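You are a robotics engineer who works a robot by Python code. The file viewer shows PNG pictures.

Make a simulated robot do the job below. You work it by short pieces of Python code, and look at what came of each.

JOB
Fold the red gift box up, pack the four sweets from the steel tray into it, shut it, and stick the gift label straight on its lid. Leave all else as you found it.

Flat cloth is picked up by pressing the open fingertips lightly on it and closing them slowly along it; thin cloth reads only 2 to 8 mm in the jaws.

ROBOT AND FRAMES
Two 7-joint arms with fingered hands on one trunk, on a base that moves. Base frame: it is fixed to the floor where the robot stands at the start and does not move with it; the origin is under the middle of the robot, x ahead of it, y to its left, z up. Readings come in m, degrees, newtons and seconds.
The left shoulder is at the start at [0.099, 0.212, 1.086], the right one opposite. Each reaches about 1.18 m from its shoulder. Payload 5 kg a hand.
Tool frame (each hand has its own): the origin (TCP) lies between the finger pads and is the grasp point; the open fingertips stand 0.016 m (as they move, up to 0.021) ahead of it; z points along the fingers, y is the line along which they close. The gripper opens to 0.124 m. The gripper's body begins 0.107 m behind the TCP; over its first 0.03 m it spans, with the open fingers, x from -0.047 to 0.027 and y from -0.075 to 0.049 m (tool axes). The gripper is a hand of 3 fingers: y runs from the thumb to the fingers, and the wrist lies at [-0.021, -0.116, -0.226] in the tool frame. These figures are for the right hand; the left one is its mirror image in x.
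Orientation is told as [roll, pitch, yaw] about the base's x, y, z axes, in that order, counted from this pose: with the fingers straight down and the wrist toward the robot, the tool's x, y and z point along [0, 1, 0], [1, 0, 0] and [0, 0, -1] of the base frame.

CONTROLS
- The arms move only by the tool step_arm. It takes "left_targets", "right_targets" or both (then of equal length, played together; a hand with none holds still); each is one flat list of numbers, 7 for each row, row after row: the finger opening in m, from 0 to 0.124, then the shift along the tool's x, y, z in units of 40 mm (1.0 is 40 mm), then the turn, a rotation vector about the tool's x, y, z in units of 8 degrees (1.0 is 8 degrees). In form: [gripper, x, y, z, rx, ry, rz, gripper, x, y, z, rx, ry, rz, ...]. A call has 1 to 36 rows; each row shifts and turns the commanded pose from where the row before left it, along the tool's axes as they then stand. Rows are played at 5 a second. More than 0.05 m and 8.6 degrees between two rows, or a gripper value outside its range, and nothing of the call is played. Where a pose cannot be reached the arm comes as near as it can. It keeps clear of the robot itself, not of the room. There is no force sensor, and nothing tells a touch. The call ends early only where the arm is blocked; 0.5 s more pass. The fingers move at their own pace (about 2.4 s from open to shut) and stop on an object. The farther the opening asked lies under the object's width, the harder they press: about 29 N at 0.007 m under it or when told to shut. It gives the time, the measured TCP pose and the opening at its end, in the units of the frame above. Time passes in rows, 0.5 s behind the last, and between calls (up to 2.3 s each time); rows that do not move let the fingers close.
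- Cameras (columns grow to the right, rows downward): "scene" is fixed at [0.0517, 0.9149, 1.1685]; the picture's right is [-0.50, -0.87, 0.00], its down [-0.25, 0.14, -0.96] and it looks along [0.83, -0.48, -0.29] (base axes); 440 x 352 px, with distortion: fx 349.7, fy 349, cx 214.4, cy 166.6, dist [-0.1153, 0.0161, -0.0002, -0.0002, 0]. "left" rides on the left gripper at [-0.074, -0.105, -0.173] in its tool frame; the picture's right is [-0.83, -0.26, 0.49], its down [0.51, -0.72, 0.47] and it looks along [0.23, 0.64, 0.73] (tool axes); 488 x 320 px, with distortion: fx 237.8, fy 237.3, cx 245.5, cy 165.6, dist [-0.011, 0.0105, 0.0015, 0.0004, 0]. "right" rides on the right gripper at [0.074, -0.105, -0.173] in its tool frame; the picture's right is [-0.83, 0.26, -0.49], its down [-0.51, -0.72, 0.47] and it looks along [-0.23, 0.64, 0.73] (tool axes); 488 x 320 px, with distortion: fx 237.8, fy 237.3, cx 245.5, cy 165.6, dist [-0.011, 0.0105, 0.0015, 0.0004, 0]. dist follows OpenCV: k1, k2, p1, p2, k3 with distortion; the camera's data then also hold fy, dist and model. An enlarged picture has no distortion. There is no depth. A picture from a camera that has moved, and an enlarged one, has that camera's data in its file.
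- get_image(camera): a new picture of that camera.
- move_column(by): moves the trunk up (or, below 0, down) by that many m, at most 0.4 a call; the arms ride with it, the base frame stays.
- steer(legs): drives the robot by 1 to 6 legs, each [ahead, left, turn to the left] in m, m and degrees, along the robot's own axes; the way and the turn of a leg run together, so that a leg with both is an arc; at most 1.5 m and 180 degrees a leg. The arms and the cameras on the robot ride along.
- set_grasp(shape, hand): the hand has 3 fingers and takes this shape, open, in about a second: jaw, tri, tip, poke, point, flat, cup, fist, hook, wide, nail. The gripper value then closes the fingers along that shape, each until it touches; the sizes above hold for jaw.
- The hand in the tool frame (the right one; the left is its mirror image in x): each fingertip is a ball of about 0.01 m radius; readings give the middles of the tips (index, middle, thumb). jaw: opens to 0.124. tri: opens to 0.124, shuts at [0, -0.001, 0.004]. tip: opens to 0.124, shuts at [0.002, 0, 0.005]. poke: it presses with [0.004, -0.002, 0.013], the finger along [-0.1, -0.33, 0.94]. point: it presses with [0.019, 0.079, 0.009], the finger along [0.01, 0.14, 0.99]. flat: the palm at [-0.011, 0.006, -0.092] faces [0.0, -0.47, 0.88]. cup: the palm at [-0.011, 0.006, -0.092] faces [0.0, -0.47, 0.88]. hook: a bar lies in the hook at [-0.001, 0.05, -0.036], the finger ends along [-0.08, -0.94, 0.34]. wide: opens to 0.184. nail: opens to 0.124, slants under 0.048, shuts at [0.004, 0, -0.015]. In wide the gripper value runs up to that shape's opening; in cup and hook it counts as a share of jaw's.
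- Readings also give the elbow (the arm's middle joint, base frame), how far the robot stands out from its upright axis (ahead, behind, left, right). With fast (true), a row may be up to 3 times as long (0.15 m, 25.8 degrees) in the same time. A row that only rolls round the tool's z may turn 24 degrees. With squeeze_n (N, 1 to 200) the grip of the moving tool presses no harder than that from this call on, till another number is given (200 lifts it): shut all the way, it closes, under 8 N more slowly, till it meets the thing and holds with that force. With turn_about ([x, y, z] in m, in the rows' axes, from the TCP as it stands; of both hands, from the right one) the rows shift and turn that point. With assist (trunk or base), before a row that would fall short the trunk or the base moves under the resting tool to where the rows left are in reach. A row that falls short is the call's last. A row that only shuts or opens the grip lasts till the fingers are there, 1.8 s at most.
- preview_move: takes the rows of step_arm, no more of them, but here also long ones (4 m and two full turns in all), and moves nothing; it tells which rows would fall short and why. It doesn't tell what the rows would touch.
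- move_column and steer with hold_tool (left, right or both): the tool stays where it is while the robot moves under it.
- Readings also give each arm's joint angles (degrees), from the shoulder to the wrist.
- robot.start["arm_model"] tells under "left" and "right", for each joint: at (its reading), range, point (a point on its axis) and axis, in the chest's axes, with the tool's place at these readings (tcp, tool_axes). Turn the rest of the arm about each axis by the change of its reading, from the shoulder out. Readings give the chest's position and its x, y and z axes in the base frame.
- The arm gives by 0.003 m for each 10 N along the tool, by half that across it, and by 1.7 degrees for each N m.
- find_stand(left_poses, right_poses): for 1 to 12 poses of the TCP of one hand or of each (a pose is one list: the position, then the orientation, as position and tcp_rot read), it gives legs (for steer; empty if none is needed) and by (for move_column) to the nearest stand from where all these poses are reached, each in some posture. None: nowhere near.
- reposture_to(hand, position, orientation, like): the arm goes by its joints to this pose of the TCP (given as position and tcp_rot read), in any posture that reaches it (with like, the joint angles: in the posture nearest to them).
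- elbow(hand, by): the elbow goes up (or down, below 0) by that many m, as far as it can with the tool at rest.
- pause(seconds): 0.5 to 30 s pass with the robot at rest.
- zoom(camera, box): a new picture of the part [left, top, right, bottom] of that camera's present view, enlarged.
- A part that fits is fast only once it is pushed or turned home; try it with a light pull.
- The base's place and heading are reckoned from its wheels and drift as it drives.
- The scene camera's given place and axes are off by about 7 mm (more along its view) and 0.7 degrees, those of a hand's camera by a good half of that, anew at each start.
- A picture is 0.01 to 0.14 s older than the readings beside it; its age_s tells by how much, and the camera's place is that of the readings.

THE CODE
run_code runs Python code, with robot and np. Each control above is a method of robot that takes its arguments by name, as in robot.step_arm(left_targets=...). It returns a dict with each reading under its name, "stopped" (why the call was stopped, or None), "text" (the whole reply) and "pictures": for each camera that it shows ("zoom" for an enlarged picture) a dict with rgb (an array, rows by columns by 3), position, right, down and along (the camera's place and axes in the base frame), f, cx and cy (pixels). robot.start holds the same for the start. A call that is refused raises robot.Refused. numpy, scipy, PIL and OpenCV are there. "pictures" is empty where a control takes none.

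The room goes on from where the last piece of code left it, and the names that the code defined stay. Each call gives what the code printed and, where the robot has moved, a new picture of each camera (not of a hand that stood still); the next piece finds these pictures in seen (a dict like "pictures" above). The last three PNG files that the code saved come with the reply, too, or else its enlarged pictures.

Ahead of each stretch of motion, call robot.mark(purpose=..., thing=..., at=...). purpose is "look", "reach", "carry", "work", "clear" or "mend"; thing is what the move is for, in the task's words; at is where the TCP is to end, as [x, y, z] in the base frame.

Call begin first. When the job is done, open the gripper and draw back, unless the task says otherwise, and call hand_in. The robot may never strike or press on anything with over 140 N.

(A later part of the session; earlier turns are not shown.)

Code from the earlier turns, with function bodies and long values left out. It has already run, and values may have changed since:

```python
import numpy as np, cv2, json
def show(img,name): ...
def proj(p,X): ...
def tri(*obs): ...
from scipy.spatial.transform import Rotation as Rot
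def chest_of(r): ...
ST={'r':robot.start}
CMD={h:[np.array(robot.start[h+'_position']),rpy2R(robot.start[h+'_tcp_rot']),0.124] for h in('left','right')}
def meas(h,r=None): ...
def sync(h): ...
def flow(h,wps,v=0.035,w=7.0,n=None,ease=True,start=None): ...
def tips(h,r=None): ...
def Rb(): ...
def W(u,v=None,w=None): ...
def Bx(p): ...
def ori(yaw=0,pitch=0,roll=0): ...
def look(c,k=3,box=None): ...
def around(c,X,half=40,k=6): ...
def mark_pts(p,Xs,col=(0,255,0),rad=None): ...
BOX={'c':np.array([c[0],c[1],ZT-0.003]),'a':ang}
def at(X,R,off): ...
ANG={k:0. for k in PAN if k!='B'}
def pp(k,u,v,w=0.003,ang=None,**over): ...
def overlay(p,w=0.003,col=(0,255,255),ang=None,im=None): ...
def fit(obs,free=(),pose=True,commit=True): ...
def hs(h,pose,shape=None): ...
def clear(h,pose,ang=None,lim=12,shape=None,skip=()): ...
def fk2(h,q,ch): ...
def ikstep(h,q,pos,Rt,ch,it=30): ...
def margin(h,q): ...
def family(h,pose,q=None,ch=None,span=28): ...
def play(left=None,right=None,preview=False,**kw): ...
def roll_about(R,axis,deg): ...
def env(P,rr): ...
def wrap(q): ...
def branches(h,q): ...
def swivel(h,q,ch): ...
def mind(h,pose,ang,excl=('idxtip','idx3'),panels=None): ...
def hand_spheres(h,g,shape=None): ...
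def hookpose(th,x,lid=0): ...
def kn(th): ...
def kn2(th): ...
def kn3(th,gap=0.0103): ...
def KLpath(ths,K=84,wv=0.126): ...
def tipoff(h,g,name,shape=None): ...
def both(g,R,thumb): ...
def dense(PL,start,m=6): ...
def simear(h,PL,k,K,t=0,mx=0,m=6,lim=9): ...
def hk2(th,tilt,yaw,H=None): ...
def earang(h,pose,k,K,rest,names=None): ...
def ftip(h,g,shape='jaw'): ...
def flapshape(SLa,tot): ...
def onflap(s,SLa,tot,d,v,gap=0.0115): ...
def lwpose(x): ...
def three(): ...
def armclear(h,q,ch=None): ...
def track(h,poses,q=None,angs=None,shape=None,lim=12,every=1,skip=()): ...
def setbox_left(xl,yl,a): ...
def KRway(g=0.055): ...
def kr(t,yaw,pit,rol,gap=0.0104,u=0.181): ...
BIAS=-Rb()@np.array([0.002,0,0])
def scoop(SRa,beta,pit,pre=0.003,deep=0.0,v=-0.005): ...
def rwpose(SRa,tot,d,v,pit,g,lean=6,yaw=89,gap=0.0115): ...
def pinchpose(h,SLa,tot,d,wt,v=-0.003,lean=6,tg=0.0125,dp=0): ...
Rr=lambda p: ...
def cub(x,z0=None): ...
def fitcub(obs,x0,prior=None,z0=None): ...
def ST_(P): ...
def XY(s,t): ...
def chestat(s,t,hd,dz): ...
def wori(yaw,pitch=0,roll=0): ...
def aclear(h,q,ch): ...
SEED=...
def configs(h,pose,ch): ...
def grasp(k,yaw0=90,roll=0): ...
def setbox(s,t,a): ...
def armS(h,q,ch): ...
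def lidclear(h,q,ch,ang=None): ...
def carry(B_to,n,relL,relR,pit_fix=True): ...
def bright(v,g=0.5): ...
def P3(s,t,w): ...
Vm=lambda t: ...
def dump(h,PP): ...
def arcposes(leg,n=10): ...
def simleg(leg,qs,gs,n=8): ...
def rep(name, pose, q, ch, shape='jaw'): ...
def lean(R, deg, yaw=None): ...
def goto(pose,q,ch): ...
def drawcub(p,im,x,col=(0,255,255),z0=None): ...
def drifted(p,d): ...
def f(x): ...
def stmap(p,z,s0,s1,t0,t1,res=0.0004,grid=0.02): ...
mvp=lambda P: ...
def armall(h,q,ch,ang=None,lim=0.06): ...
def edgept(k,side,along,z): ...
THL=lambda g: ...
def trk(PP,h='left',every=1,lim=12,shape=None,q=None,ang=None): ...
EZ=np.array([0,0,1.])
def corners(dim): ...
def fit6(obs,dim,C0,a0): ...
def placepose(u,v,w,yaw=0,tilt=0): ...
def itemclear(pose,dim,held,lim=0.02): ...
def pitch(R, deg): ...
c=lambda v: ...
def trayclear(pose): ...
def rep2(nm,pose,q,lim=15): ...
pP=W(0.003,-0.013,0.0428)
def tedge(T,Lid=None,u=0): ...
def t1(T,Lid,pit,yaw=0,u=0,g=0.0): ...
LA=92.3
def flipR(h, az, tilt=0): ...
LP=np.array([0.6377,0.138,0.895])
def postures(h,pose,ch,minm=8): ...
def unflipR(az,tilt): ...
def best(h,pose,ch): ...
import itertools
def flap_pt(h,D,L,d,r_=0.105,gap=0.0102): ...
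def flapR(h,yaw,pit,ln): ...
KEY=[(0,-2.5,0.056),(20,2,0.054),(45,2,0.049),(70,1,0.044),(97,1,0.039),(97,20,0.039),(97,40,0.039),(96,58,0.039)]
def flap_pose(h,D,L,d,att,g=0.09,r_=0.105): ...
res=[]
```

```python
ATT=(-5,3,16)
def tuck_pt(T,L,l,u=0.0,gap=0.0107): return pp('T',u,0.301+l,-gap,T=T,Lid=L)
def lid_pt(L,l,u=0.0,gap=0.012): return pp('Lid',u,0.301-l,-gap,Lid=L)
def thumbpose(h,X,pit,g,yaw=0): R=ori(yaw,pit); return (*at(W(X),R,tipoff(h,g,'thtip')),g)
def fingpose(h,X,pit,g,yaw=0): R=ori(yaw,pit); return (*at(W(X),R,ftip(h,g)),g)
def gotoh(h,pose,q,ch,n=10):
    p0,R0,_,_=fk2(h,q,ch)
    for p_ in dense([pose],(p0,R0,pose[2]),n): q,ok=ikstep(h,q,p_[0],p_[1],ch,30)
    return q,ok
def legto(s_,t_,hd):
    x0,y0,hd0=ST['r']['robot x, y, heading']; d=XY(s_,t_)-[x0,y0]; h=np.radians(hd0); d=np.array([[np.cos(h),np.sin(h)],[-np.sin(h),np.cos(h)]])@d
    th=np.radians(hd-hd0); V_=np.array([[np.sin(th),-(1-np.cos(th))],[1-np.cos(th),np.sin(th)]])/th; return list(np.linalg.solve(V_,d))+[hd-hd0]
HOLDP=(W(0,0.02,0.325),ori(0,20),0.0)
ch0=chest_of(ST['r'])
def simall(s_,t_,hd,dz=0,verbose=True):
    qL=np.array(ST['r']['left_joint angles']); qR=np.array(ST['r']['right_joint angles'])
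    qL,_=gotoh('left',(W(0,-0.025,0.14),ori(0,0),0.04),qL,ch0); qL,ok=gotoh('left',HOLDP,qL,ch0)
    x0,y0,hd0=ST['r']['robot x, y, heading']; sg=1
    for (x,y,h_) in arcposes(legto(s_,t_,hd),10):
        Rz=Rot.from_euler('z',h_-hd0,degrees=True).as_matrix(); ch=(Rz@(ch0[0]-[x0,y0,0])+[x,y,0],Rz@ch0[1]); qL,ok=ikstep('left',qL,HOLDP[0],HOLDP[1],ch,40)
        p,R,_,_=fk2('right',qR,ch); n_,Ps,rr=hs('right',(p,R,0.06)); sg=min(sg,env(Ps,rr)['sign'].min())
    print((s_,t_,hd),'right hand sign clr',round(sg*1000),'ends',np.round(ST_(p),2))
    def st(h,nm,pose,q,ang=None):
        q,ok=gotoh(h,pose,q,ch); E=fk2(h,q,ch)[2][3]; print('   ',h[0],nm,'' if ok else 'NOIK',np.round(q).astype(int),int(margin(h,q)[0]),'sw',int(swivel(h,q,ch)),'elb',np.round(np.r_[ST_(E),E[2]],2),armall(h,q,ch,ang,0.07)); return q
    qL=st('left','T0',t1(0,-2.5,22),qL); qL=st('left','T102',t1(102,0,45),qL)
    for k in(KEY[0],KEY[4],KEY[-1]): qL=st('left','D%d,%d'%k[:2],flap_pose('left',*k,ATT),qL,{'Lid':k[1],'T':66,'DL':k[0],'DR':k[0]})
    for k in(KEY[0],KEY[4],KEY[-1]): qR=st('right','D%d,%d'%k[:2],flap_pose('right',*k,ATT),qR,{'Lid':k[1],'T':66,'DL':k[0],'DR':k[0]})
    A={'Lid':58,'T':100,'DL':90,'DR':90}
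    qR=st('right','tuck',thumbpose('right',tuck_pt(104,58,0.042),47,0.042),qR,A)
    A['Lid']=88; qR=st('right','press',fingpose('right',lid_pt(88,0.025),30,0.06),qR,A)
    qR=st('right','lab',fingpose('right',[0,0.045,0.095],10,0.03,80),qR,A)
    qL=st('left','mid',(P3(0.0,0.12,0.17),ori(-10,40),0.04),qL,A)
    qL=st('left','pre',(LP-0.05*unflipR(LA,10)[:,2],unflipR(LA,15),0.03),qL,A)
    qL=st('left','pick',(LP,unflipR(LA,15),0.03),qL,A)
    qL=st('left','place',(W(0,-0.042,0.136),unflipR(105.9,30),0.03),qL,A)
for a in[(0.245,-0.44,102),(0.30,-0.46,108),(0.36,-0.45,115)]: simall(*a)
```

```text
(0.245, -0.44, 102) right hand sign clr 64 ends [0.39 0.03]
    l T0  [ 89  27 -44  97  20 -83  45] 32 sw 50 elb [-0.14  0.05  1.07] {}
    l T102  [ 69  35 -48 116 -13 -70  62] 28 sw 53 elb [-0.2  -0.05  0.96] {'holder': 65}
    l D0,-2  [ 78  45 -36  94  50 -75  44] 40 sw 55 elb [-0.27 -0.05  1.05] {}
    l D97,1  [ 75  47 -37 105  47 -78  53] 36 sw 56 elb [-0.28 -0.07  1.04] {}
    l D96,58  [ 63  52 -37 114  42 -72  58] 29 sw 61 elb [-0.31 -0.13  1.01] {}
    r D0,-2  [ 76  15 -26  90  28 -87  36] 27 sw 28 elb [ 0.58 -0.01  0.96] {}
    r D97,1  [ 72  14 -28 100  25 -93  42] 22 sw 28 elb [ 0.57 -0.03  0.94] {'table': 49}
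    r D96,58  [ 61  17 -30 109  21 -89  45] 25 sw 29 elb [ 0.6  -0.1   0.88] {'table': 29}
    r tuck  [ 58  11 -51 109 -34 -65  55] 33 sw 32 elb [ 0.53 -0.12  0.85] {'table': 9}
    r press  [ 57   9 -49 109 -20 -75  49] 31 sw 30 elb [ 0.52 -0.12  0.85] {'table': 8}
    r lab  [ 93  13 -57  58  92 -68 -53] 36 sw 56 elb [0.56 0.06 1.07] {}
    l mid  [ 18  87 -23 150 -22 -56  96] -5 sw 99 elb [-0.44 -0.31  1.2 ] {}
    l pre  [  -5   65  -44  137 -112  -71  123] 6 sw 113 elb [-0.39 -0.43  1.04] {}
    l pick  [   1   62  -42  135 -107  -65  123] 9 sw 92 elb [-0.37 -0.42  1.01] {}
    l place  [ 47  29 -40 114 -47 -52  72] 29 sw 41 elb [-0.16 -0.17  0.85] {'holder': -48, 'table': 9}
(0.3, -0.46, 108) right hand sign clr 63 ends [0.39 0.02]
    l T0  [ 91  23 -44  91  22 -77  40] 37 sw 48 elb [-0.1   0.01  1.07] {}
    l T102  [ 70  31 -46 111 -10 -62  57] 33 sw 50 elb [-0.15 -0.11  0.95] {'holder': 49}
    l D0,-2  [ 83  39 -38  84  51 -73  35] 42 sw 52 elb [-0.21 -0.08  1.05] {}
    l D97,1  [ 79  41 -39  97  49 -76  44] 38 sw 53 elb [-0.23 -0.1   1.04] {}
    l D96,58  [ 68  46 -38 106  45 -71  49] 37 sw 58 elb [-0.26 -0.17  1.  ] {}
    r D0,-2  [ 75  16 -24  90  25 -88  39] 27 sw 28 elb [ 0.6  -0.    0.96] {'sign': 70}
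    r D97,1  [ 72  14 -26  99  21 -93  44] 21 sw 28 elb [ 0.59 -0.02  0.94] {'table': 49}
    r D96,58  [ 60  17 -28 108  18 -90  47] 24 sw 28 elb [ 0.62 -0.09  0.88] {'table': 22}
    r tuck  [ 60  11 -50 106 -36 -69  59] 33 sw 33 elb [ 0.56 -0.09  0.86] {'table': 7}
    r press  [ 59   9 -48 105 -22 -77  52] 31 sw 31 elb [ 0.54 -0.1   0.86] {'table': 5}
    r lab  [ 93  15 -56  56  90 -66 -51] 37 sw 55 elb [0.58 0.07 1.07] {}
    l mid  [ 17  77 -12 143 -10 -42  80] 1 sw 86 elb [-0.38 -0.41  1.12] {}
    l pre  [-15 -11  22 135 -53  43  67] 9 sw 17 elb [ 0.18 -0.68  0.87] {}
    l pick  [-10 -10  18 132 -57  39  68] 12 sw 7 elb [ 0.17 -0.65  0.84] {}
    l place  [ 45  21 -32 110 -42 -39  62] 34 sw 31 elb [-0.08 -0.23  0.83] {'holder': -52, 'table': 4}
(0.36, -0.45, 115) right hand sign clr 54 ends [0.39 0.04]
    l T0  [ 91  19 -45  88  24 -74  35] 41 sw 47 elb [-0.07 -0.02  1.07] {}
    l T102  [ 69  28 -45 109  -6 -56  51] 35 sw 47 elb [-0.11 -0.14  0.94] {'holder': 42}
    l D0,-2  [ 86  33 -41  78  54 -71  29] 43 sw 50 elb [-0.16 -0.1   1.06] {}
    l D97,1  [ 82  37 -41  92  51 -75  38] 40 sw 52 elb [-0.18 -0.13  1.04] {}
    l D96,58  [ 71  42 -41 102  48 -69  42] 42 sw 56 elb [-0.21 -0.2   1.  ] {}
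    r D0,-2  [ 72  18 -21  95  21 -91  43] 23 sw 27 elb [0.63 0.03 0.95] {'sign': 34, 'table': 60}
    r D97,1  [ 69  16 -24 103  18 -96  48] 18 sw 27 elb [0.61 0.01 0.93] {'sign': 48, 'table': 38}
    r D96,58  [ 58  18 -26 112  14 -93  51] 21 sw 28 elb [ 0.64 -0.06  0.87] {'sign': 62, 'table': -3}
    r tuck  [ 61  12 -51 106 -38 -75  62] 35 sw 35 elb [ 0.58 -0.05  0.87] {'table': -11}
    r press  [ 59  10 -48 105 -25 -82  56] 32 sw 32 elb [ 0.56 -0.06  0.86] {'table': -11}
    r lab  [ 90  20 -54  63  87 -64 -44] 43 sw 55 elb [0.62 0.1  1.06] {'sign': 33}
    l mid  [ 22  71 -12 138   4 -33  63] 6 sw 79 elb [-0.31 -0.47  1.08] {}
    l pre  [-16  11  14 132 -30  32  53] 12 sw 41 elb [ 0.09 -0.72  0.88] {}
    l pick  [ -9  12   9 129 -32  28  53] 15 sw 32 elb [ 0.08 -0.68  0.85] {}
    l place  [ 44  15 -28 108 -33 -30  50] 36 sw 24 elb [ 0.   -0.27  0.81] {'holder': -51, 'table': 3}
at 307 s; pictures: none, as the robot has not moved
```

```python
CL={'Lid':88.5,'T':90,'DL':90,'DR':90}
def labplace(tilt,psi):
    Rl=unflipR(BOX['a']+90,tilt); R=Rl@Rot.from_euler('y',psi,degrees=True).as_matrix()
    far=W(0,0.057,0.0825); return far-Rl[:,2]*0.104-R@[0,0,0.004],R
print(np.round(Rb().T@labplace(25,15)[1],2))
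for st_ in[(0.245,-0.46,102),(0.31,-0.46,108)]:
  ch=chestat(*st_,0); print(st_)
  for tilt,psi in itertools.product((22,26,30),(-15,0,15,25)):
    pose=(*labplace(tilt,psi),0.0); F=family('left',pose,[47,29,-40,114,-47,-52,72],ch,span=22); o=[]
    for tg in(60,75,90,105):
        q=min(F,key=lambda q:abs(swivel('left',q,ch)-tg)); a=armall('left',q,ch,CL,0.2); o.append((int(swivel('left',q,ch)),int(margin('left',q)[0]),a.get('holder'),a.get('table')))
    print('  ',tilt,psi,o,clear('left',pose,CL,lim=10))
```

```text
[[-0.97  0.   -0.26]
 [-0.23  0.42  0.88]
 [ 0.11  0.91 -0.41]]
(0.245, -0.46, 102)
   22 -15 [(58, 37, -50, 19), (73, 37, -40, 37), (90, 37, -40, 37), (104, 33, -40, 37)] {'holder': (-40, 'wrist')}
   22 0 [(60, 37, -53, 24), (75, 37, -35, 42), (90, 33, -35, 42), (105, 25, -35, 42)] {'holder': (-35, 'wrist')}
   22 15 [(60, 36, -53, 24), (76, 26, -25, 41), (88, 19, -13, 41), (103, 11, -7, 41)] {'holder': (7, 'wrist')}
   22 25 [(58, 28, -57, 19), (74, 17, -30, 37), (90, 8, -8, 37), (106, 2, 10, 37)] {}
   26 -15 [(60, 35, -28, 40), (74, 35, -16, 61), (88, 35, -16, 61), (105, 31, -16, 61)] {'holder': (-16, 'wrist')}
   26 0 [(61, 35, -33, 44), (76, 35, -10, 67), (91, 34, -10, 67), (106, 27, -10, 67)] {'holder': (-10, 'wrist')}
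   26 15 [(61, 35, -33, 43), (73, 28, -11, 65), (89, 20, 7, 66), (104, 13, 15, 66)] {'holder': (19, 'wrist')}
   26 25 [(59, 27, -40, 36), (76, 17, -10, 61), (91, 9, 14, 61), (103, 5, 27, 61)] {}
   30 -15 [(61, 34, -7, 61), (76, 34, 8, 84), (89, 34, 8, 84), (106, 30, 8, 84)] {'holder': (8, 'wrist')}
   30 0 [(58, 33, -19, 54), (73, 33, 9, 85), (88, 33, 14, 91), (106, 28, 14, 91)] {'holder': (14, 'wrist')}
   30 15 [(58, 36, -25, 51), (74, 28, 10, 87), (90, 20, 30, 90), (105, 15, 36, 90)] {}
   30 25 [(61, 26, -22, 54), (73, 19, 4, 81), (89, 11, 31, 85), (104, 6, 49, 85)] {}
(0.31, -0.46, 108)
   22 -15 [(60, 40, -48, 21), (75, 40, -40, 37), (89, 40, -40, 37), (103, 35, -40, 37)] {'holder': (-40, 'wrist')}
   22 0 [(61, 38, -50, 26), (73, 38, -35, 42), (91, 38, -35, 42), (106, 28, -35, 42)] {'holder': (-35, 'wrist')}
   22 15 [(61, 40, -50, 27), (74, 34, -30, 41), (89, 24, -11, 41), (105, 16, -5, 41)] {'holder': (7, 'wrist')}
   22 25 [(59, 33, -55, 22), (76, 22, -28, 37), (88, 15, -11, 37), (104, 8, 9, 37)] {}
   26 -15 [(59, 38, -34, 37), (74, 38, -16, 61), (91, 38, -16, 61), (105, 32, -16, 61)] {'holder': (-16, 'wrist')}
   26 0 [(59, 36, -36, 38), (74, 36, -10, 67), (89, 36, -10, 67), (103, 32, -10, 67)] {'holder': (-10, 'wrist')}
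   26 15 [(59, 38, -38, 37), (75, 34, -8, 66), (90, 25, 9, 66), (106, 18, 16, 66)] {'holder': (19, 'wrist')}
   26 25 [(61, 32, -36, 40), (73, 25, -14, 61), (89, 16, 11, 61), (105, 10, 30, 61)] {}
   30 -15 [(61, 36, -14, 60), (76, 36, 8, 84), (89, 36, 8, 84), (106, 30, 8, 84)] {'holder': (8, 'wrist')}
   30 0 [(60, 35, -16, 58), (75, 35, 12, 89), (89, 35, 14, 91), (104, 31, 14, 91)] {'holder': (14, 'wrist')}
   30 15 [(60, 37, -19, 54), (76, 34, 13, 90), (91, 26, 31, 90), (103, 22, 36, 90)] {}
   30 25 [(58, 34, -27, 45), (74, 24, 7, 84), (90, 17, 34, 85), (106, 12, 52, 85)] {}
at 307 s; pictures: none, as the robot has not moved
```

```python
HOLDP=(W(0,0.005,0.322),ori(0,18),0.0)
PL_=flow('left',[(pP+0.035*EZ,None,0.059),(W(0.001,-0.022,0.14),ori(0,1),0.045),(W(0,-0.018,0.24),ori(0,9),0.015),HOLDP],v=0.04)
qL=trk(PL_,lim=20); r=play(PL_,preview=True)
leg=[float(x) for x in legto(0.275,-0.445,105)]; print(leg)
ch0=chest_of(ST['r']); x0,y0,hd0=ST['r']['robot x, y, heading']; qR=np.array(ST['r']['right_joint angles'])
for (x,y,h_) in arcposes(leg,8):
    Rz=Rot.from_euler('z',h_-hd0,degrees=True).as_matrix(); ch=(Rz@(ch0[0]-[x0,y0,0])+[x,y,0],Rz@ch0[1]); qL,ok=ikstep('left',qL,HOLDP[0],HOLDP[1],ch,40)
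    p,R,P_,_=fk2('right',qR,ch); n_,Ps,rr=hs('right',(p,R,0.06)); e=env(Ps,rr)
    print(np.round(ST_([x,y]),3),round(h_),ok,np.round(qL).astype(int),armall('left',qL,ch),'R',np.round(ST_(p),2),'sign',round(e['sign'].min()*1000),'elb t %.2f'%ST_(P_[3])[1],armall('right',qR,ch))
```

```text
0 [0.177 0.397 0.061] 0.059  [ 63 110 -70 129  35 -45  92] 15 arm {} {'F': (13, 'th2'), 'Lid': (11, 'mid1')}
1 [0.176 0.395 0.098] 0.055  [ 63 113 -67 130  40 -45  89] 13 arm {} {'Lid': (15, 'mid1')}
2 [0.175 0.388 0.134] 0.046  [ 63 117 -64 132  45 -45  86] 11 arm {} {}
3 [0.175 0.388 0.168] 0.037  [ 64 120 -62 134  47 -45  85] 10 arm {} {}
4 [0.174 0.389 0.201] 0.027  [ 66 123 -60 135  48 -45  85] 8 arm {} {}
5 [0.174 0.391 0.234] 0.017  [ 67 125 -58 136  49 -45  84] 7 arm {} {}
6 [0.174 0.397 0.269] 0.01  [ 69 127 -56 137  48 -45  85] 6 arm {} {}
7 [0.173 0.408 0.304] 0.003  [ 70 128 -54 137  48 -46  84] 7 arm {} {}
8 [0.173 0.415 0.322] 0.0  [ 71 129 -52 136  48 -46  84] 7 arm {} {}
9 rows; every row is in reach
left fingertips at the last pose, as now bent (base frame): [[0.629, 0.61, 1.148], [0.606, 0.604, 1.149], [0.642, 0.536, 1.126]]
[-0.1608662534999465, 0.1029711159909435, 34.8]
[ 0.419 -0.324] 70 True [ 71 129 -52 136  48 -46  84] {} R [ 0.79 -0.  ] sign 89 elb t -0.60 {}
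[ 0.397 -0.334] 75 True [ 65 119 -41 135  49 -53  83] {} R [0.74 0.02] sign 75 elb t -0.57 {}
[ 0.376 -0.346] 79 True [ 56 106 -27 133  49 -63  78] {} R [0.69 0.03] sign 64 elb t -0.55 {}
[ 0.357 -0.359] 83 True [ 53  70  -6 130  40 -90  55] {} R [0.64 0.04] sign 71 elb t -0.52 {}
[ 0.338 -0.373] 88 True [ 69  61 -21 126  36 -93  52] {} R [0.59 0.04] sign 98 elb t -0.49 {}
[ 0.32  -0.389] 92 True [ 77  52 -28 121  32 -95  49] {} R [0.54 0.05] sign 129 elb t -0.47 {}
[ 0.304 -0.407] 96 True [ 82  43 -34 116  29 -94  47] {} R [0.49 0.04] sign 160 elb t -0.45 {}
[ 0.289 -0.425] 101 True [ 86  35 -39 111  27 -93  46] {} R [0.44 0.04] sign 170 elb t -0.42 {}
[ 0.275 -0.445] 105 True [ 89  28 -42 105  25 -91  44] {} R [0.39 0.03] sign 178 elb t -0.40 {}
at 307 s; pictures: scene
```

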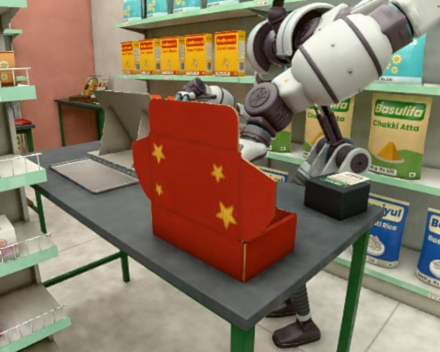

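```python
HOLDP=(W(0,-0.005,0.315),ori(0,16),0.0)
PL_=flow('left',[(pP+0.035*EZ,None,0.059),(W(0.001,-0.022,0.14),ori(0,1),0.045),(W(0,-0.02,0.24),ori(0,8),0.015),HOLDP],v=0.04)
robot.mark(purpose='reach',thing='lid of the red gift box',at=[float(x) for x in HOLDP[0]])
r=play(PL_,squeeze_n=10)
vpack=look('left',3); show(vpack['rgb'],'b.png')
r=robot.steer(legs=[leg],hold_tool='left'); ST['r']=r; print(r['text']); 
print(ST_(r['robot x, y, heading'][:2]),Bx(meas('left')[0]),ST_(meas('right')[0]))
vs=look('scene',3); show(overlay(vs),'a.png')
vl=look('left',3); show(overlay(vl),'c.png')
```

```text
t=309.2 stopped: None
  left [0.634  0.5607 1.1352] rot [-0.1, -16.1, 106.2] w 0.0011 err mm [ 0.7 -0.1  1.1] deg 0.3 elbow [0.4546, 0.0233, 1.4585] q [71.1, 128.4, -53.1, 137.0, 50.1, -46.8, 82.9]
  right [1.3306 0.3262 0.9516] rot [-0.3, -35.5, 134.2] w 0.058 err mm [ 0.4  1.2 -1.8] deg 0.2 elbow [1.5861, -0.2242, 0.9018] q [16.0, 43.9, 0.5, 139.5, 84.8, -50.7, -34.1]
time: 321.1
left_position: [0.6322, 0.5602, 1.1335]
left_tcp_rot: [-0.2, -15.8, 106.2]
left_width: 0.0001
left_shape: wide
left_fingertips: [[-0.008, 0.0057, 0.0047], [0.0155, 0.0029, 0.004], [0.0001, -0.0073, 0.0019]]
left_joint angles: [89.1, 28.8, -43.6, 104.8, 27.1, -91.8, 45.8]
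left_elbow: [0.4248, 0.102, 1.0741]
right_position: [0.942, 0.2551, 0.9532]
right_tcp_rot: [-0.4, -35.6, 169.1]
right_width: 0.058
right_shape: jaw
right_fingertips: [[0.0091, 0.0382, 0.0053], [-0.0155, 0.0388, 0.0052], [-0.0001, -0.0402, 0.0028]]
right_joint angles: [15.9, 43.8, 0.5, 139.4, 84.8, -50.6, -34.1]
right_elbow: [1.4678, -0.053, 0.9023]
trunk travel left (down, up): [-0.442, 0.121]
robot x, y, heading: [0.9518, -0.2337, 105.3]
stands out: [0.896, 0.26, 0.513, 0.639]
chest position: [0.9396, -0.1835, 1.2576]
chest axes: [[-0.235, 0.8642, -0.4449], [-0.965, -0.2622, 0.0004], [-0.1163, 0.4295, 0.8956]]
[ 0.2763 -0.445 ] [-0.0012 -0.0053  0.3144] [0.3929 0.0297]
at 321 s; pictures: scene, right, left, b.png, a.png, c.png
```

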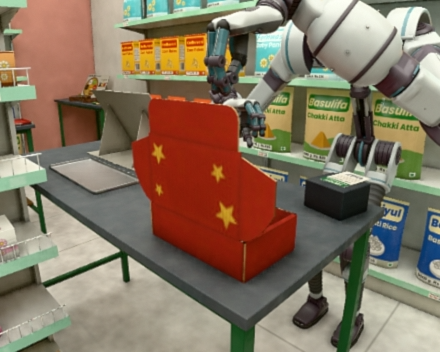

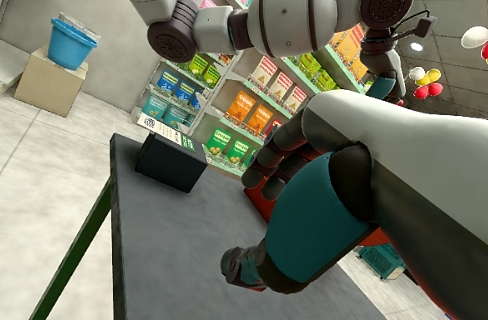

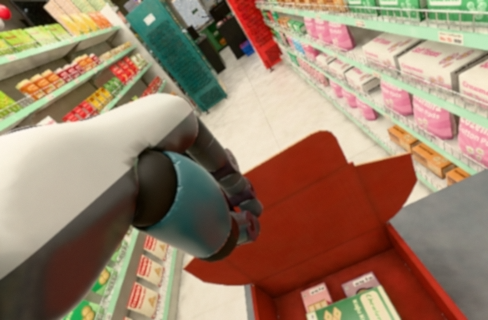

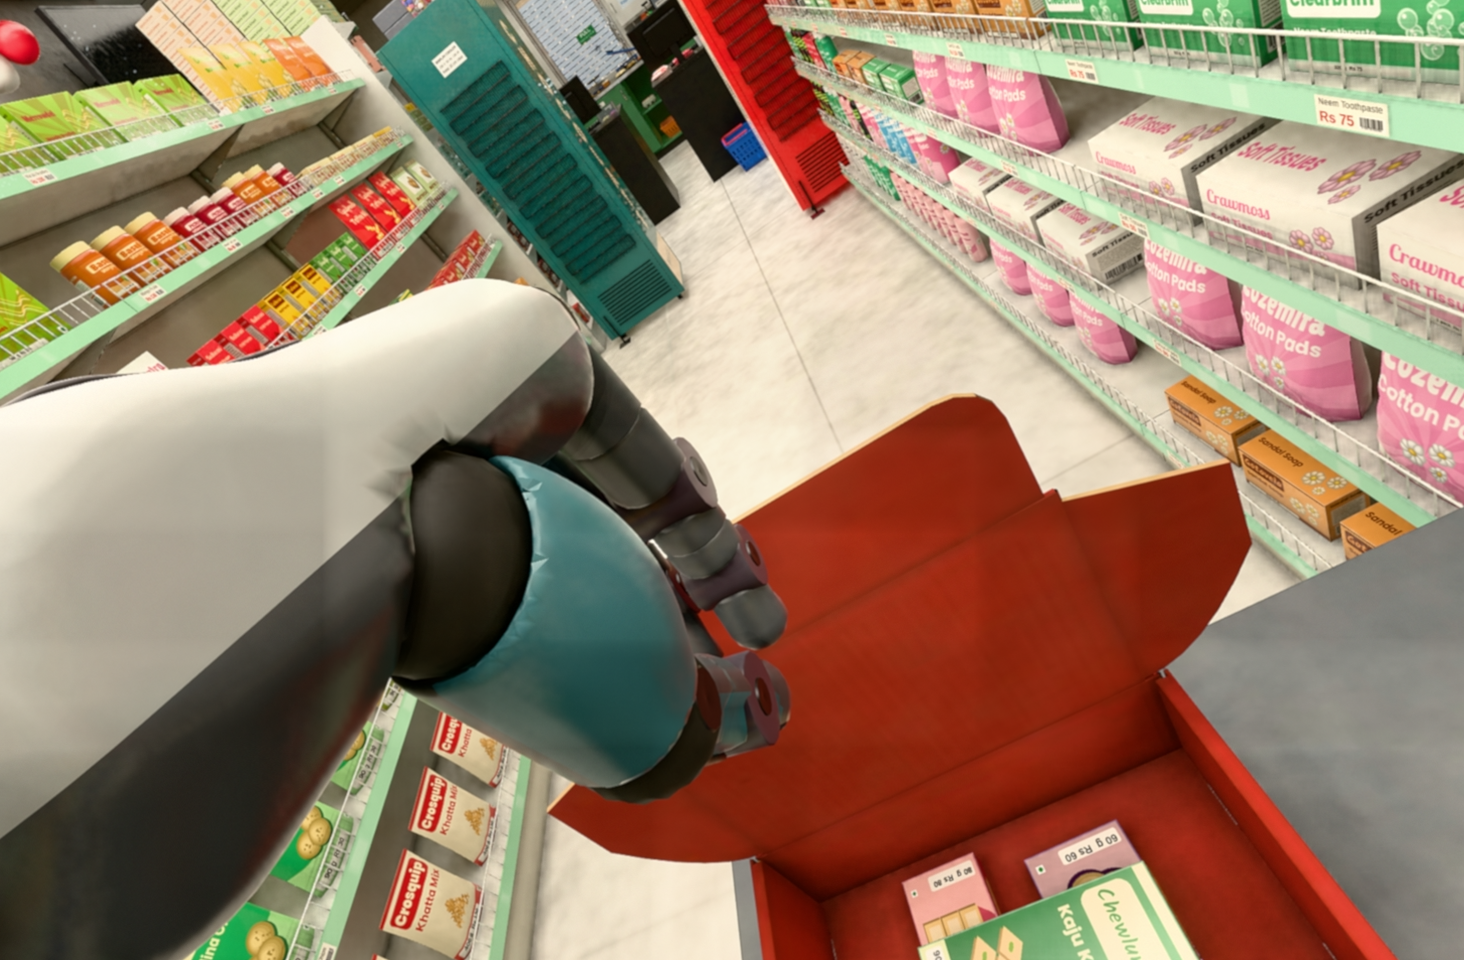

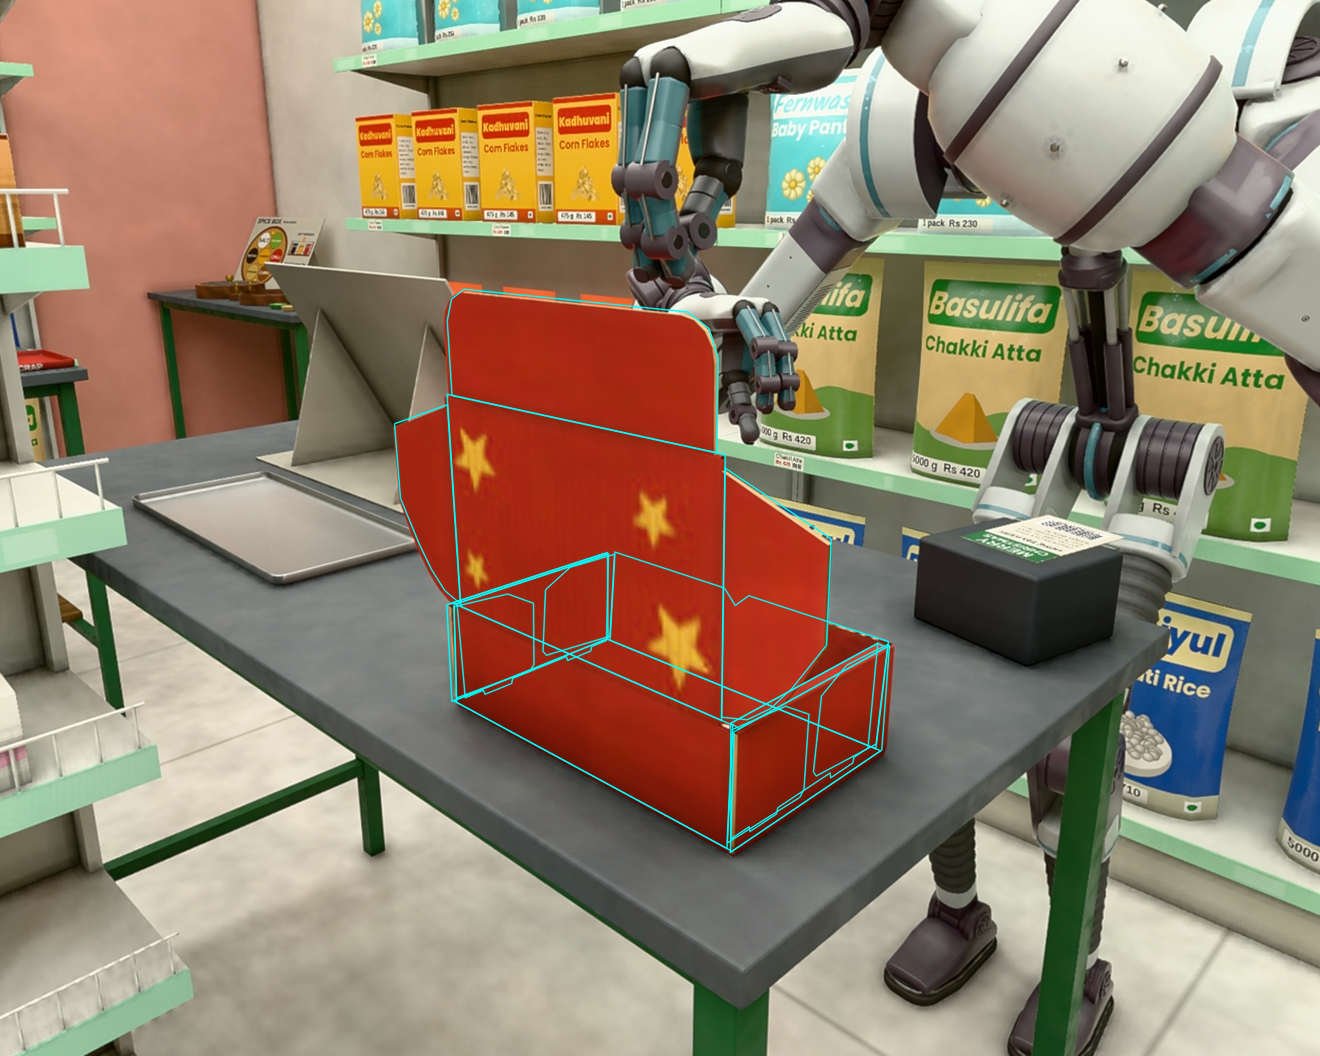

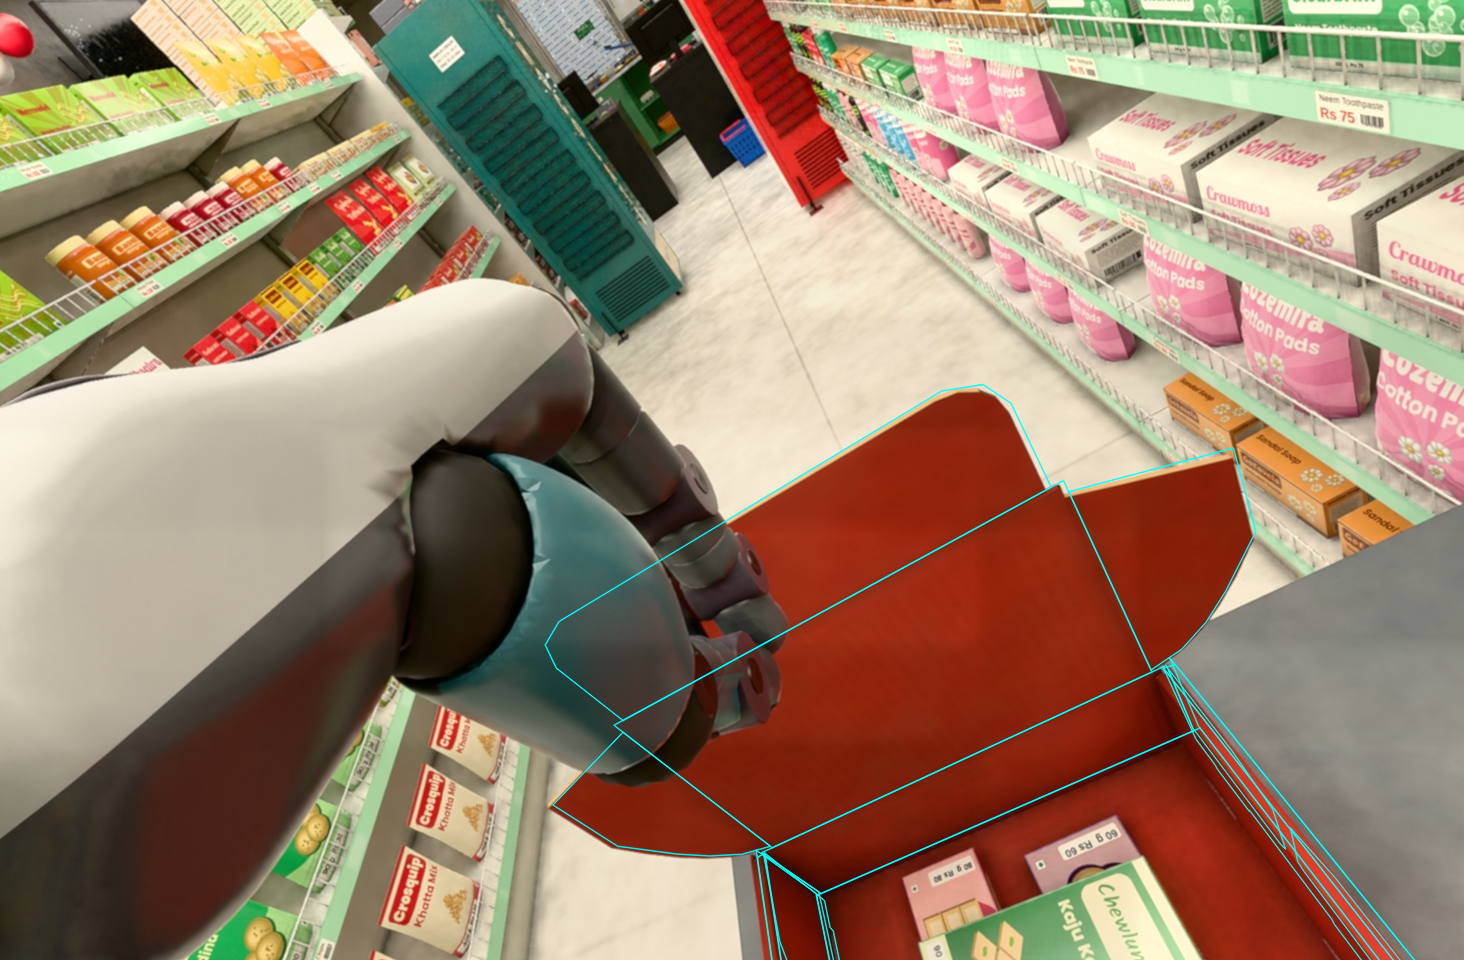

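```python
sync('right'); CMD['right'][0]=CMD['right'][0]+BIAS*0; sync('left')
vS=look('scene',5,[120,60,310,295]); im=mark_pts(vS,np.vstack([tips('left'),tips('right')]),rad=0.01); show(im,'a.png')
vL=look('left',5,[170,110,440,320]); show(bright(vL,0.7),'b.png')
```

```text
at 321 s; pictures: a.png, b.png
```

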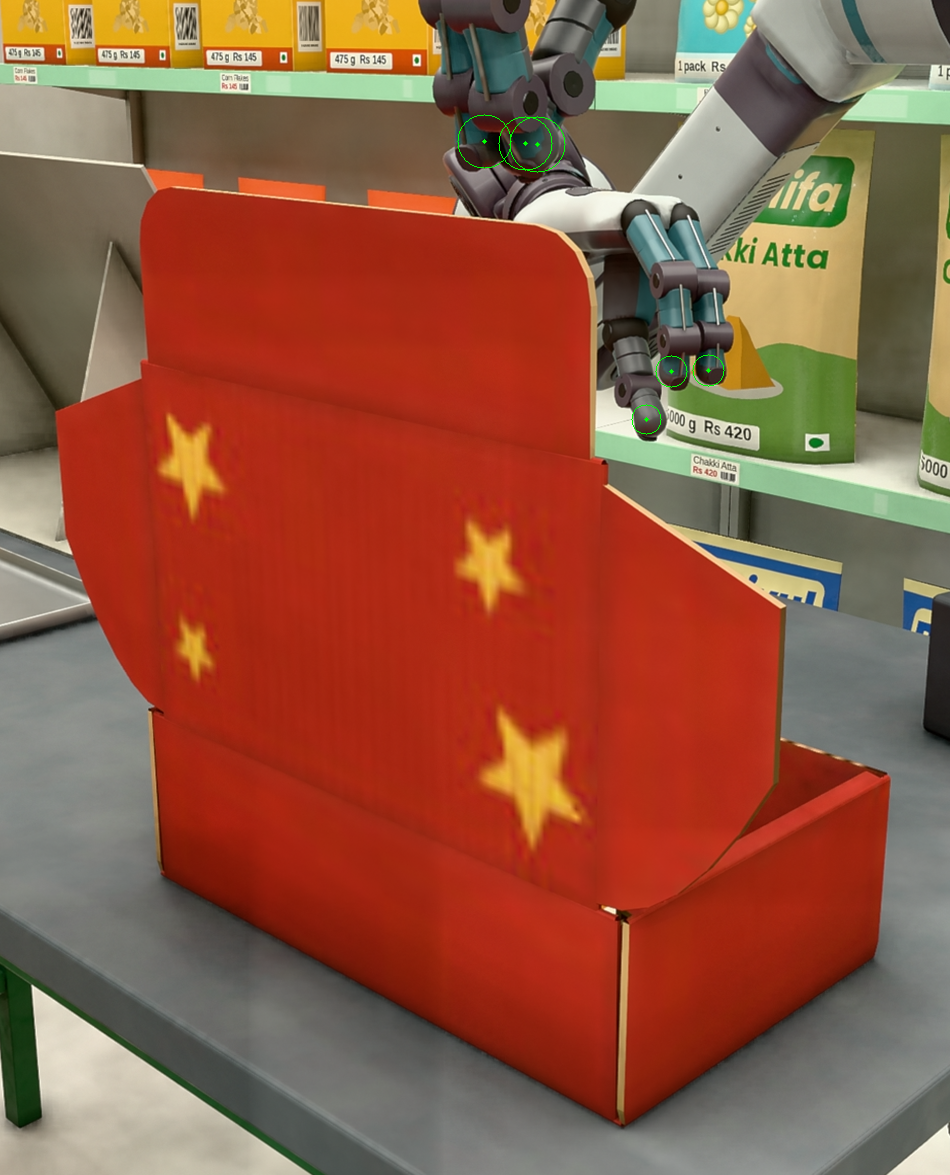

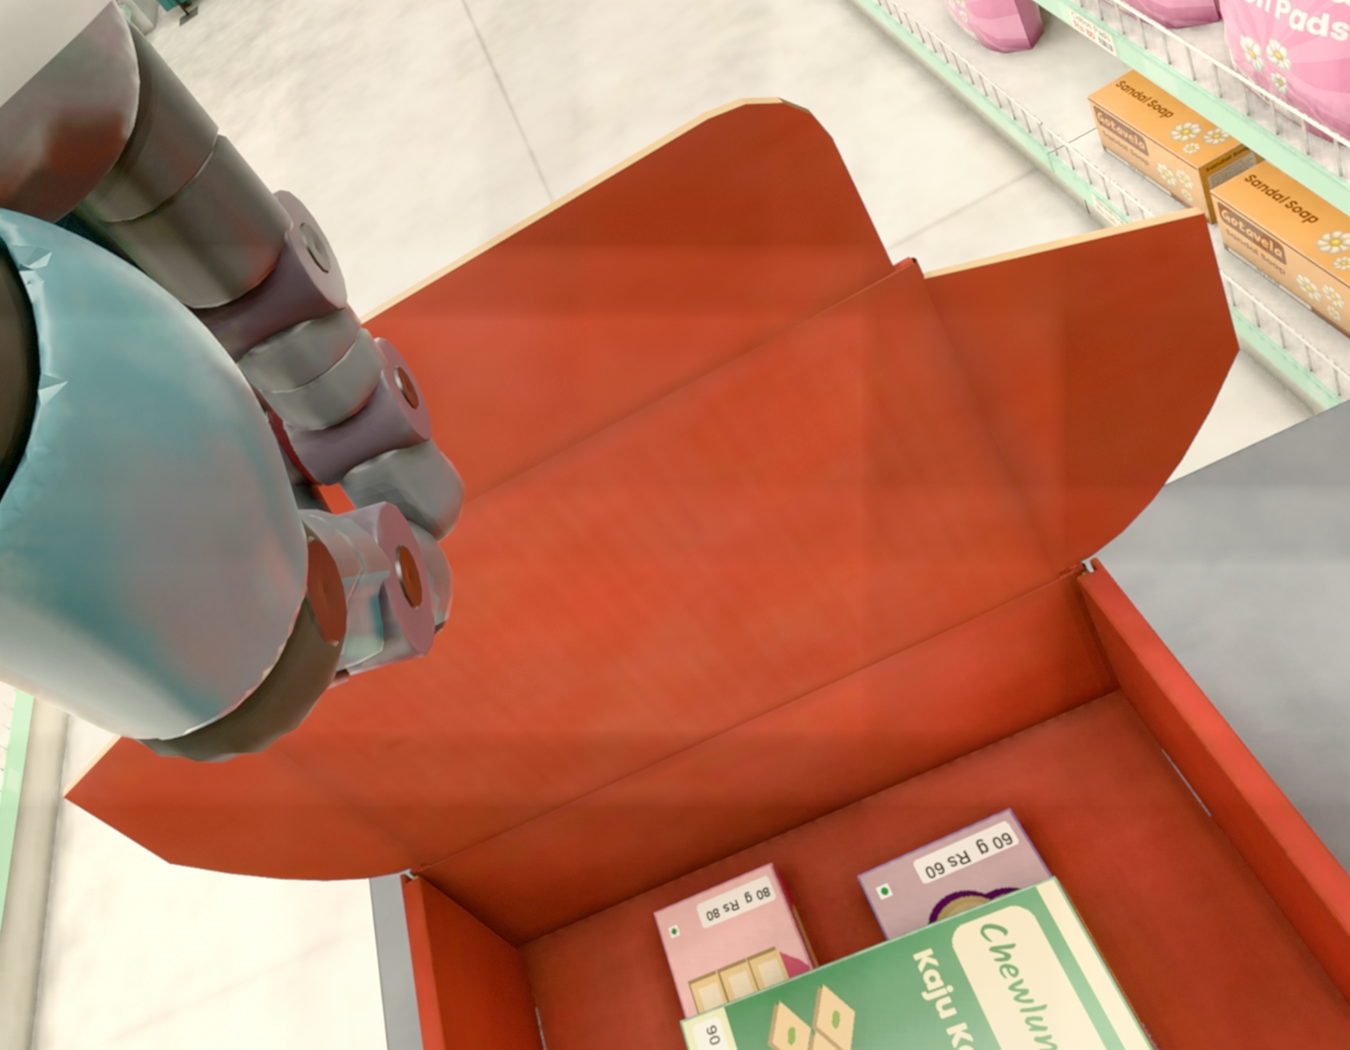

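```python
obs=[(vS,('DR',0.1825,0.2715,0.0),56,411),(vS,('DL',-0.1825,0.2715,0.0),780,607),(vS,('DL',-0.1825,0.217,0.0),775,783),(vS,('Lid',0.1175,0.301,0.0),141,362),(vS,('Lid',-0.1175,0.301,0.0),602,464),
(vS,('B',-0.129,0.078,0.0),623,1128),(vS,('B',0.129,0.078,0.0),163,876),(vS,('B',-0.129,-0.078,0.0),877,958),
(vL,('DR',0.1825,0.2715),1203,214),(vL,('DR',0.1825,0.217),1239,349),(vL,('DL',-0.1825,0.2715),66,797),(vL,('DL',-0.1825,0.217),169,862),(vL,('Lid',0.1175,0.301),913,261)]
fit(obs,free=('Lid',),commit=False)
for nm,o in {'DRtip':((vS,56,411),(vL,1203,212)),'DLtip':((vS,783,606),(vL,66,797)),'DLlow':((vS,778,783),(vL,169,862)),'LidR':((vS,144,361),(vL,913,261)),'TR':((vS,163,187),(vL,745,101))}.items():
    X,e=tri(*o); print(nm,np.round(Bx(X),4),e)
print(pp('DR',0.1825,0.2715,0.0015),pp('DL',-0.1825,0.217,0.0015),pp('Lid',0.1175,0.301,0.0015),tedge(0,u=0.092))
print(proj(vS,tips('right')))
```

```text
box [0.6305 0.5621 0.8191] 15.40 moved(box frame) mm [-2.3 -3.1  0. ] {'Lid': np.float64(-3.6)}
 res [1.6 1.6 0.3 1.4 0.5 2.1 1.1 1.2 4.5 2.7 3.9 4.2 1.6] nudge mm [array([-0.2, -0.2,  0.8]), array([0.8, 0.8, 0.7])]
DRtip [0.1815 0.0766 0.1949] [array([2.5, 2.2]), array([ 0.1, -5.5])]
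DLtip [-0.1843  0.0773  0.1963] [array([ 5.5, -1. ]), array([ 4.1, -3.7])]
DLlow [-0.1859  0.0776  0.1428] [array([ 4.8, -0.6]), array([ 3.1, -3.2])]
LidR [0.1151 0.0782 0.2255] [array([1.6, 1.4]), array([ 0.1, -3.3])]
TR [0.0973 0.0786 0.2934] [array([1.3, 1.5]), array([-0.2, -3.3])]
[0.1825 0.0781 0.1979] [-0.1825  0.0772  0.1434] [0.1175 0.0786 0.2274] [0.092  0.0798 0.2964]
[[707.7273 369.5921]
 [671.0782 371.2122]
 [646.4502 418.8658]]
at 321 s; pictures: none, as the robot has not moved
```

```python
fit(obs,free=('Lid',),commit=True); DW=np.array([0,0,-0.002])
EU,EV=Rb()[:,0],Rb()[:,1]
GRV=np.array([0.002,0,0.0105])
def t1(T,Lid,pit,up=0.0): 
    R=ori(0,pit); return (*at(W(tedge(T,Lid)+DW+[0,0,up]),R,GRV),0.0)
S0_=t1(0,ANG['Lid'],22,0.001); print(Bx(S0_[0]),tedge(0,ANG['Lid'])+DW)
PL_=flow('left',[(S0_[0]+0.016*EZ-0.03*EV,ori(0,20),0.0),(S0_[0]+0.011*EZ-0.003*EV,S0_[1],0.0,0.02),(S0_[0],S0_[1],0.0,0.006)],v=0.028)
trk(PL_,lim=10)
robot.mark(purpose='reach',thing='tuck flap of the lid',at=[float(x) for x in S0_[0]])
r=play(PL_,squeeze_n=3); print(r['left_fingertips'],np.round(Bx(tips('left')),4))
vS=around('scene',S0_[0],half=35,k=12); show(mark_pts(vS,tips('left'),rad=0.01),'a.png')
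vL=look('left',6,[180,150,330,270]); show(bright(vL,0.7),'b.png')
```

```text
box [0.6305 0.5621 0.8191] 15.40 moved(box frame) mm [-2.3 -3.1  0. ] {'Lid': np.float64(-3.6)}
 res [1.6 1.6 0.3 1.4 0.5 2.1 1.1 1.2 4.5 2.7 3.9 4.2 1.6] nudge mm [array([-0.2, -0.2,  0.8]), array([0.8, 0.8, 0.7])]
[0.002  0.0803 0.305 ] [0.     0.0842 0.2943]
0 [0.173 0.418 0.317] 0.0  [ 89  29 -44 103  27 -90  45] 24 arm {} {}
1 [0.173 0.442 0.32 ] 0.0  [ 90  28 -44 100  25 -87  44] 28 arm {} {}
2 [0.173 0.463 0.321] 0.0  [ 90  27 -44  98  24 -83  43] 31 arm {} {}
3 [0.173 0.482 0.317] 0.0  [ 91  27 -45  95  23 -81  43] 34 arm {} {'T': (9, 'idxtip')}
4 [0.173 0.485 0.313] 0.0  [ 90  26 -45  95  22 -80  43] 35 arm {} {'T': (5, 'thtip')}
5 [0.173 0.487 0.308] 0.0  [ 90  26 -45  94  22 -79  43] 35 arm {} {'T': (1, 'midtip')}
6 [0.173 0.487 0.305] 0.0  [ 90  26 -45  94  22 -79  43] 35 arm {} {'T': (-1, 'midtip')}
t=323.0 stopped: None
  left [0.6109 0.6405 1.1261] rot [-0.1, -22.2, 105.6] w 0.0001 err mm [-0.2  0.5  2. ] deg 0.3 elbow [0.4421, 0.1199, 1.0728] q [89.7, 26.2, -45.0, 94.3, 21.7, -79.0, 43.0]
  right [0.9418 0.2539 0.9528] rot [-0.4, -35.6, 169.1] w 0.058 err mm [-0.2 -1.2 -0.4] deg 0.0 elbow [1.4678, -0.053, 0.9023] q [15.8, 43.8, 0.5, 139.4, 84.8, -50.6, -34.2]
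[[-0.0089, 0.005, 0.0046], [0.0148, 0.0038, 0.0036], [-0.0003, -0.0084, 0.003]] [[ 0.0108  0.0872  0.3046]
 [-0.0129  0.0856  0.3051]
 [ 0.0023  0.0742  0.301 ]]
at 323 s; pictures: scene, left, a.png, b.png
```

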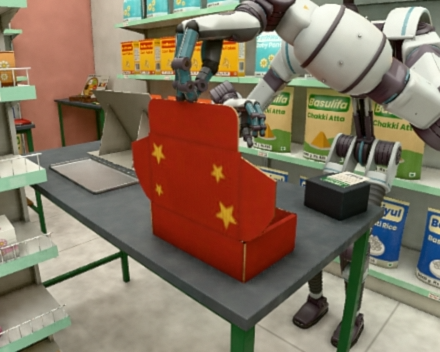

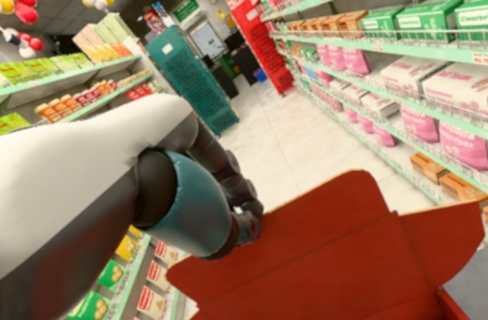

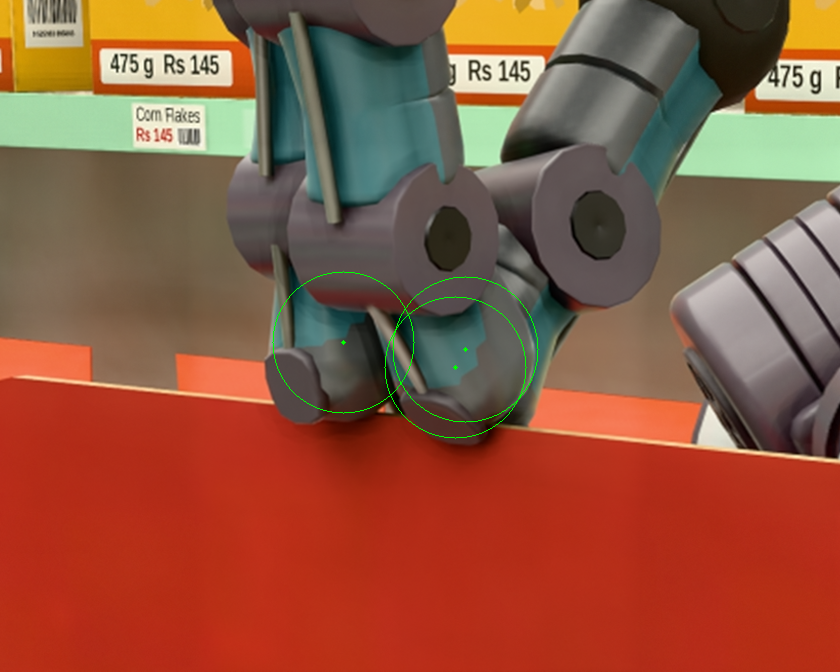

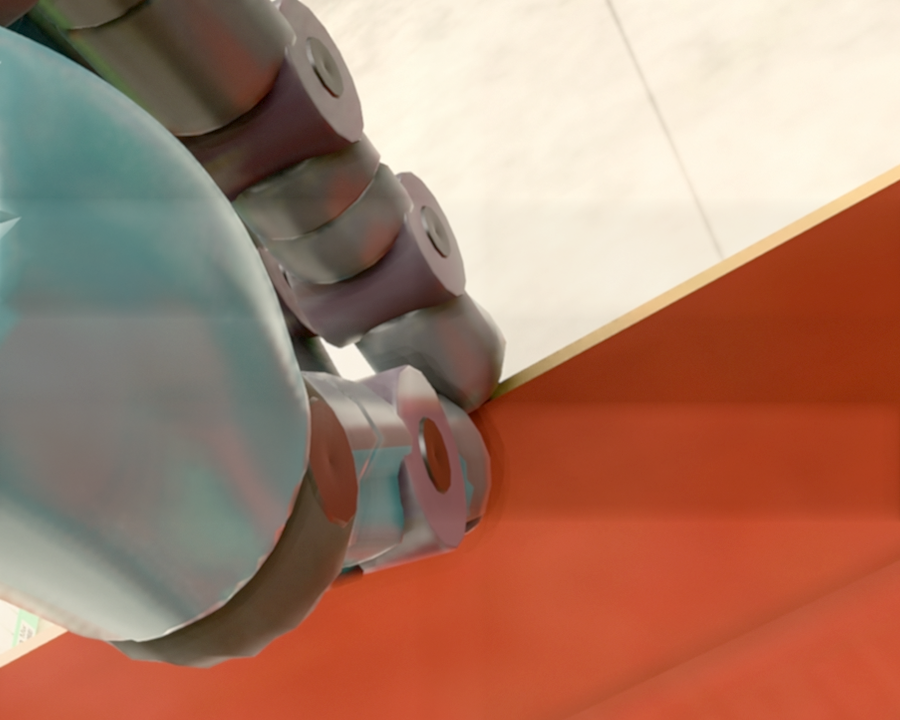

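```python
GRV=np.array([0.002,0.002,0.0125])
robot.mark(purpose='work',thing='tuck flap of the lid',at=[float(x) for x in t1(102,-2,48)[0]])
L0=ANG['Lid']
K1=[(0,L0+1,22,-0.002),(1,L0+3.5,22,-0.002),(3,L0+6,23,-0.002),(10,L0+6.5,25,-0.002),(19,L0+6,27,-0.002),(29,L0+5.5,30,-0.002),(40,L0+4.5,33,-0.002),(50,L0+4,35,-0.002)]
PL_=[t1(*k) for k in K1]; print(Bx(CMD['left'][0])); print(np.round([Bx(p[0]) for p in PL_],4))
r=play(PL_); print(r['left_fingertips'])
vS=look('scene',5,[120,60,310,295]); show(overlay(vS,ang={**ANG,'T':50,'Lid':L0+4}),'a.png')
vL=look('left',3); show(bright(vL,0.7),'b.png')
```

```text
[0.002  0.0803 0.305 ]
[[0.002  0.0739 0.3032]
 [0.002  0.0631 0.3033]
 [0.002  0.051  0.3025]
 [0.002  0.0405 0.3007]
 [0.002  0.0316 0.2975]
 [0.002  0.0222 0.2921]
 [0.002  0.0145 0.2847]
 [0.002  0.0076 0.2763]]
t=325.1 stopped: None
  left [0.6328 0.5676 1.103 ] rot [0.4, -35.2, 105.1] w 0.0001 err mm [ 2.4 -2.3  7.6] deg 0.4 elbow [0.4122, 0.0528, 1.0152] q [79.2, 32.7, -46.1, 112.3, 6.8, -75.5, 52.0]
  right [0.9426 0.2534 0.9527] rot [-0.4, -35.7, 169.1] w 0.058 err mm [ 0.6 -1.7 -0.5] deg 0.1 elbow [1.4678, -0.053, 0.9023] q [15.9, 43.8, 0.5, 139.4, 84.8, -50.6, -34.2]
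[[-0.0078, 0.004, 0.0054], [0.0151, 0.0038, 0.0029], [0.0004, -0.0103, 0.0041]]
at 325 s; pictures: scene, left, a.png, b.png
```

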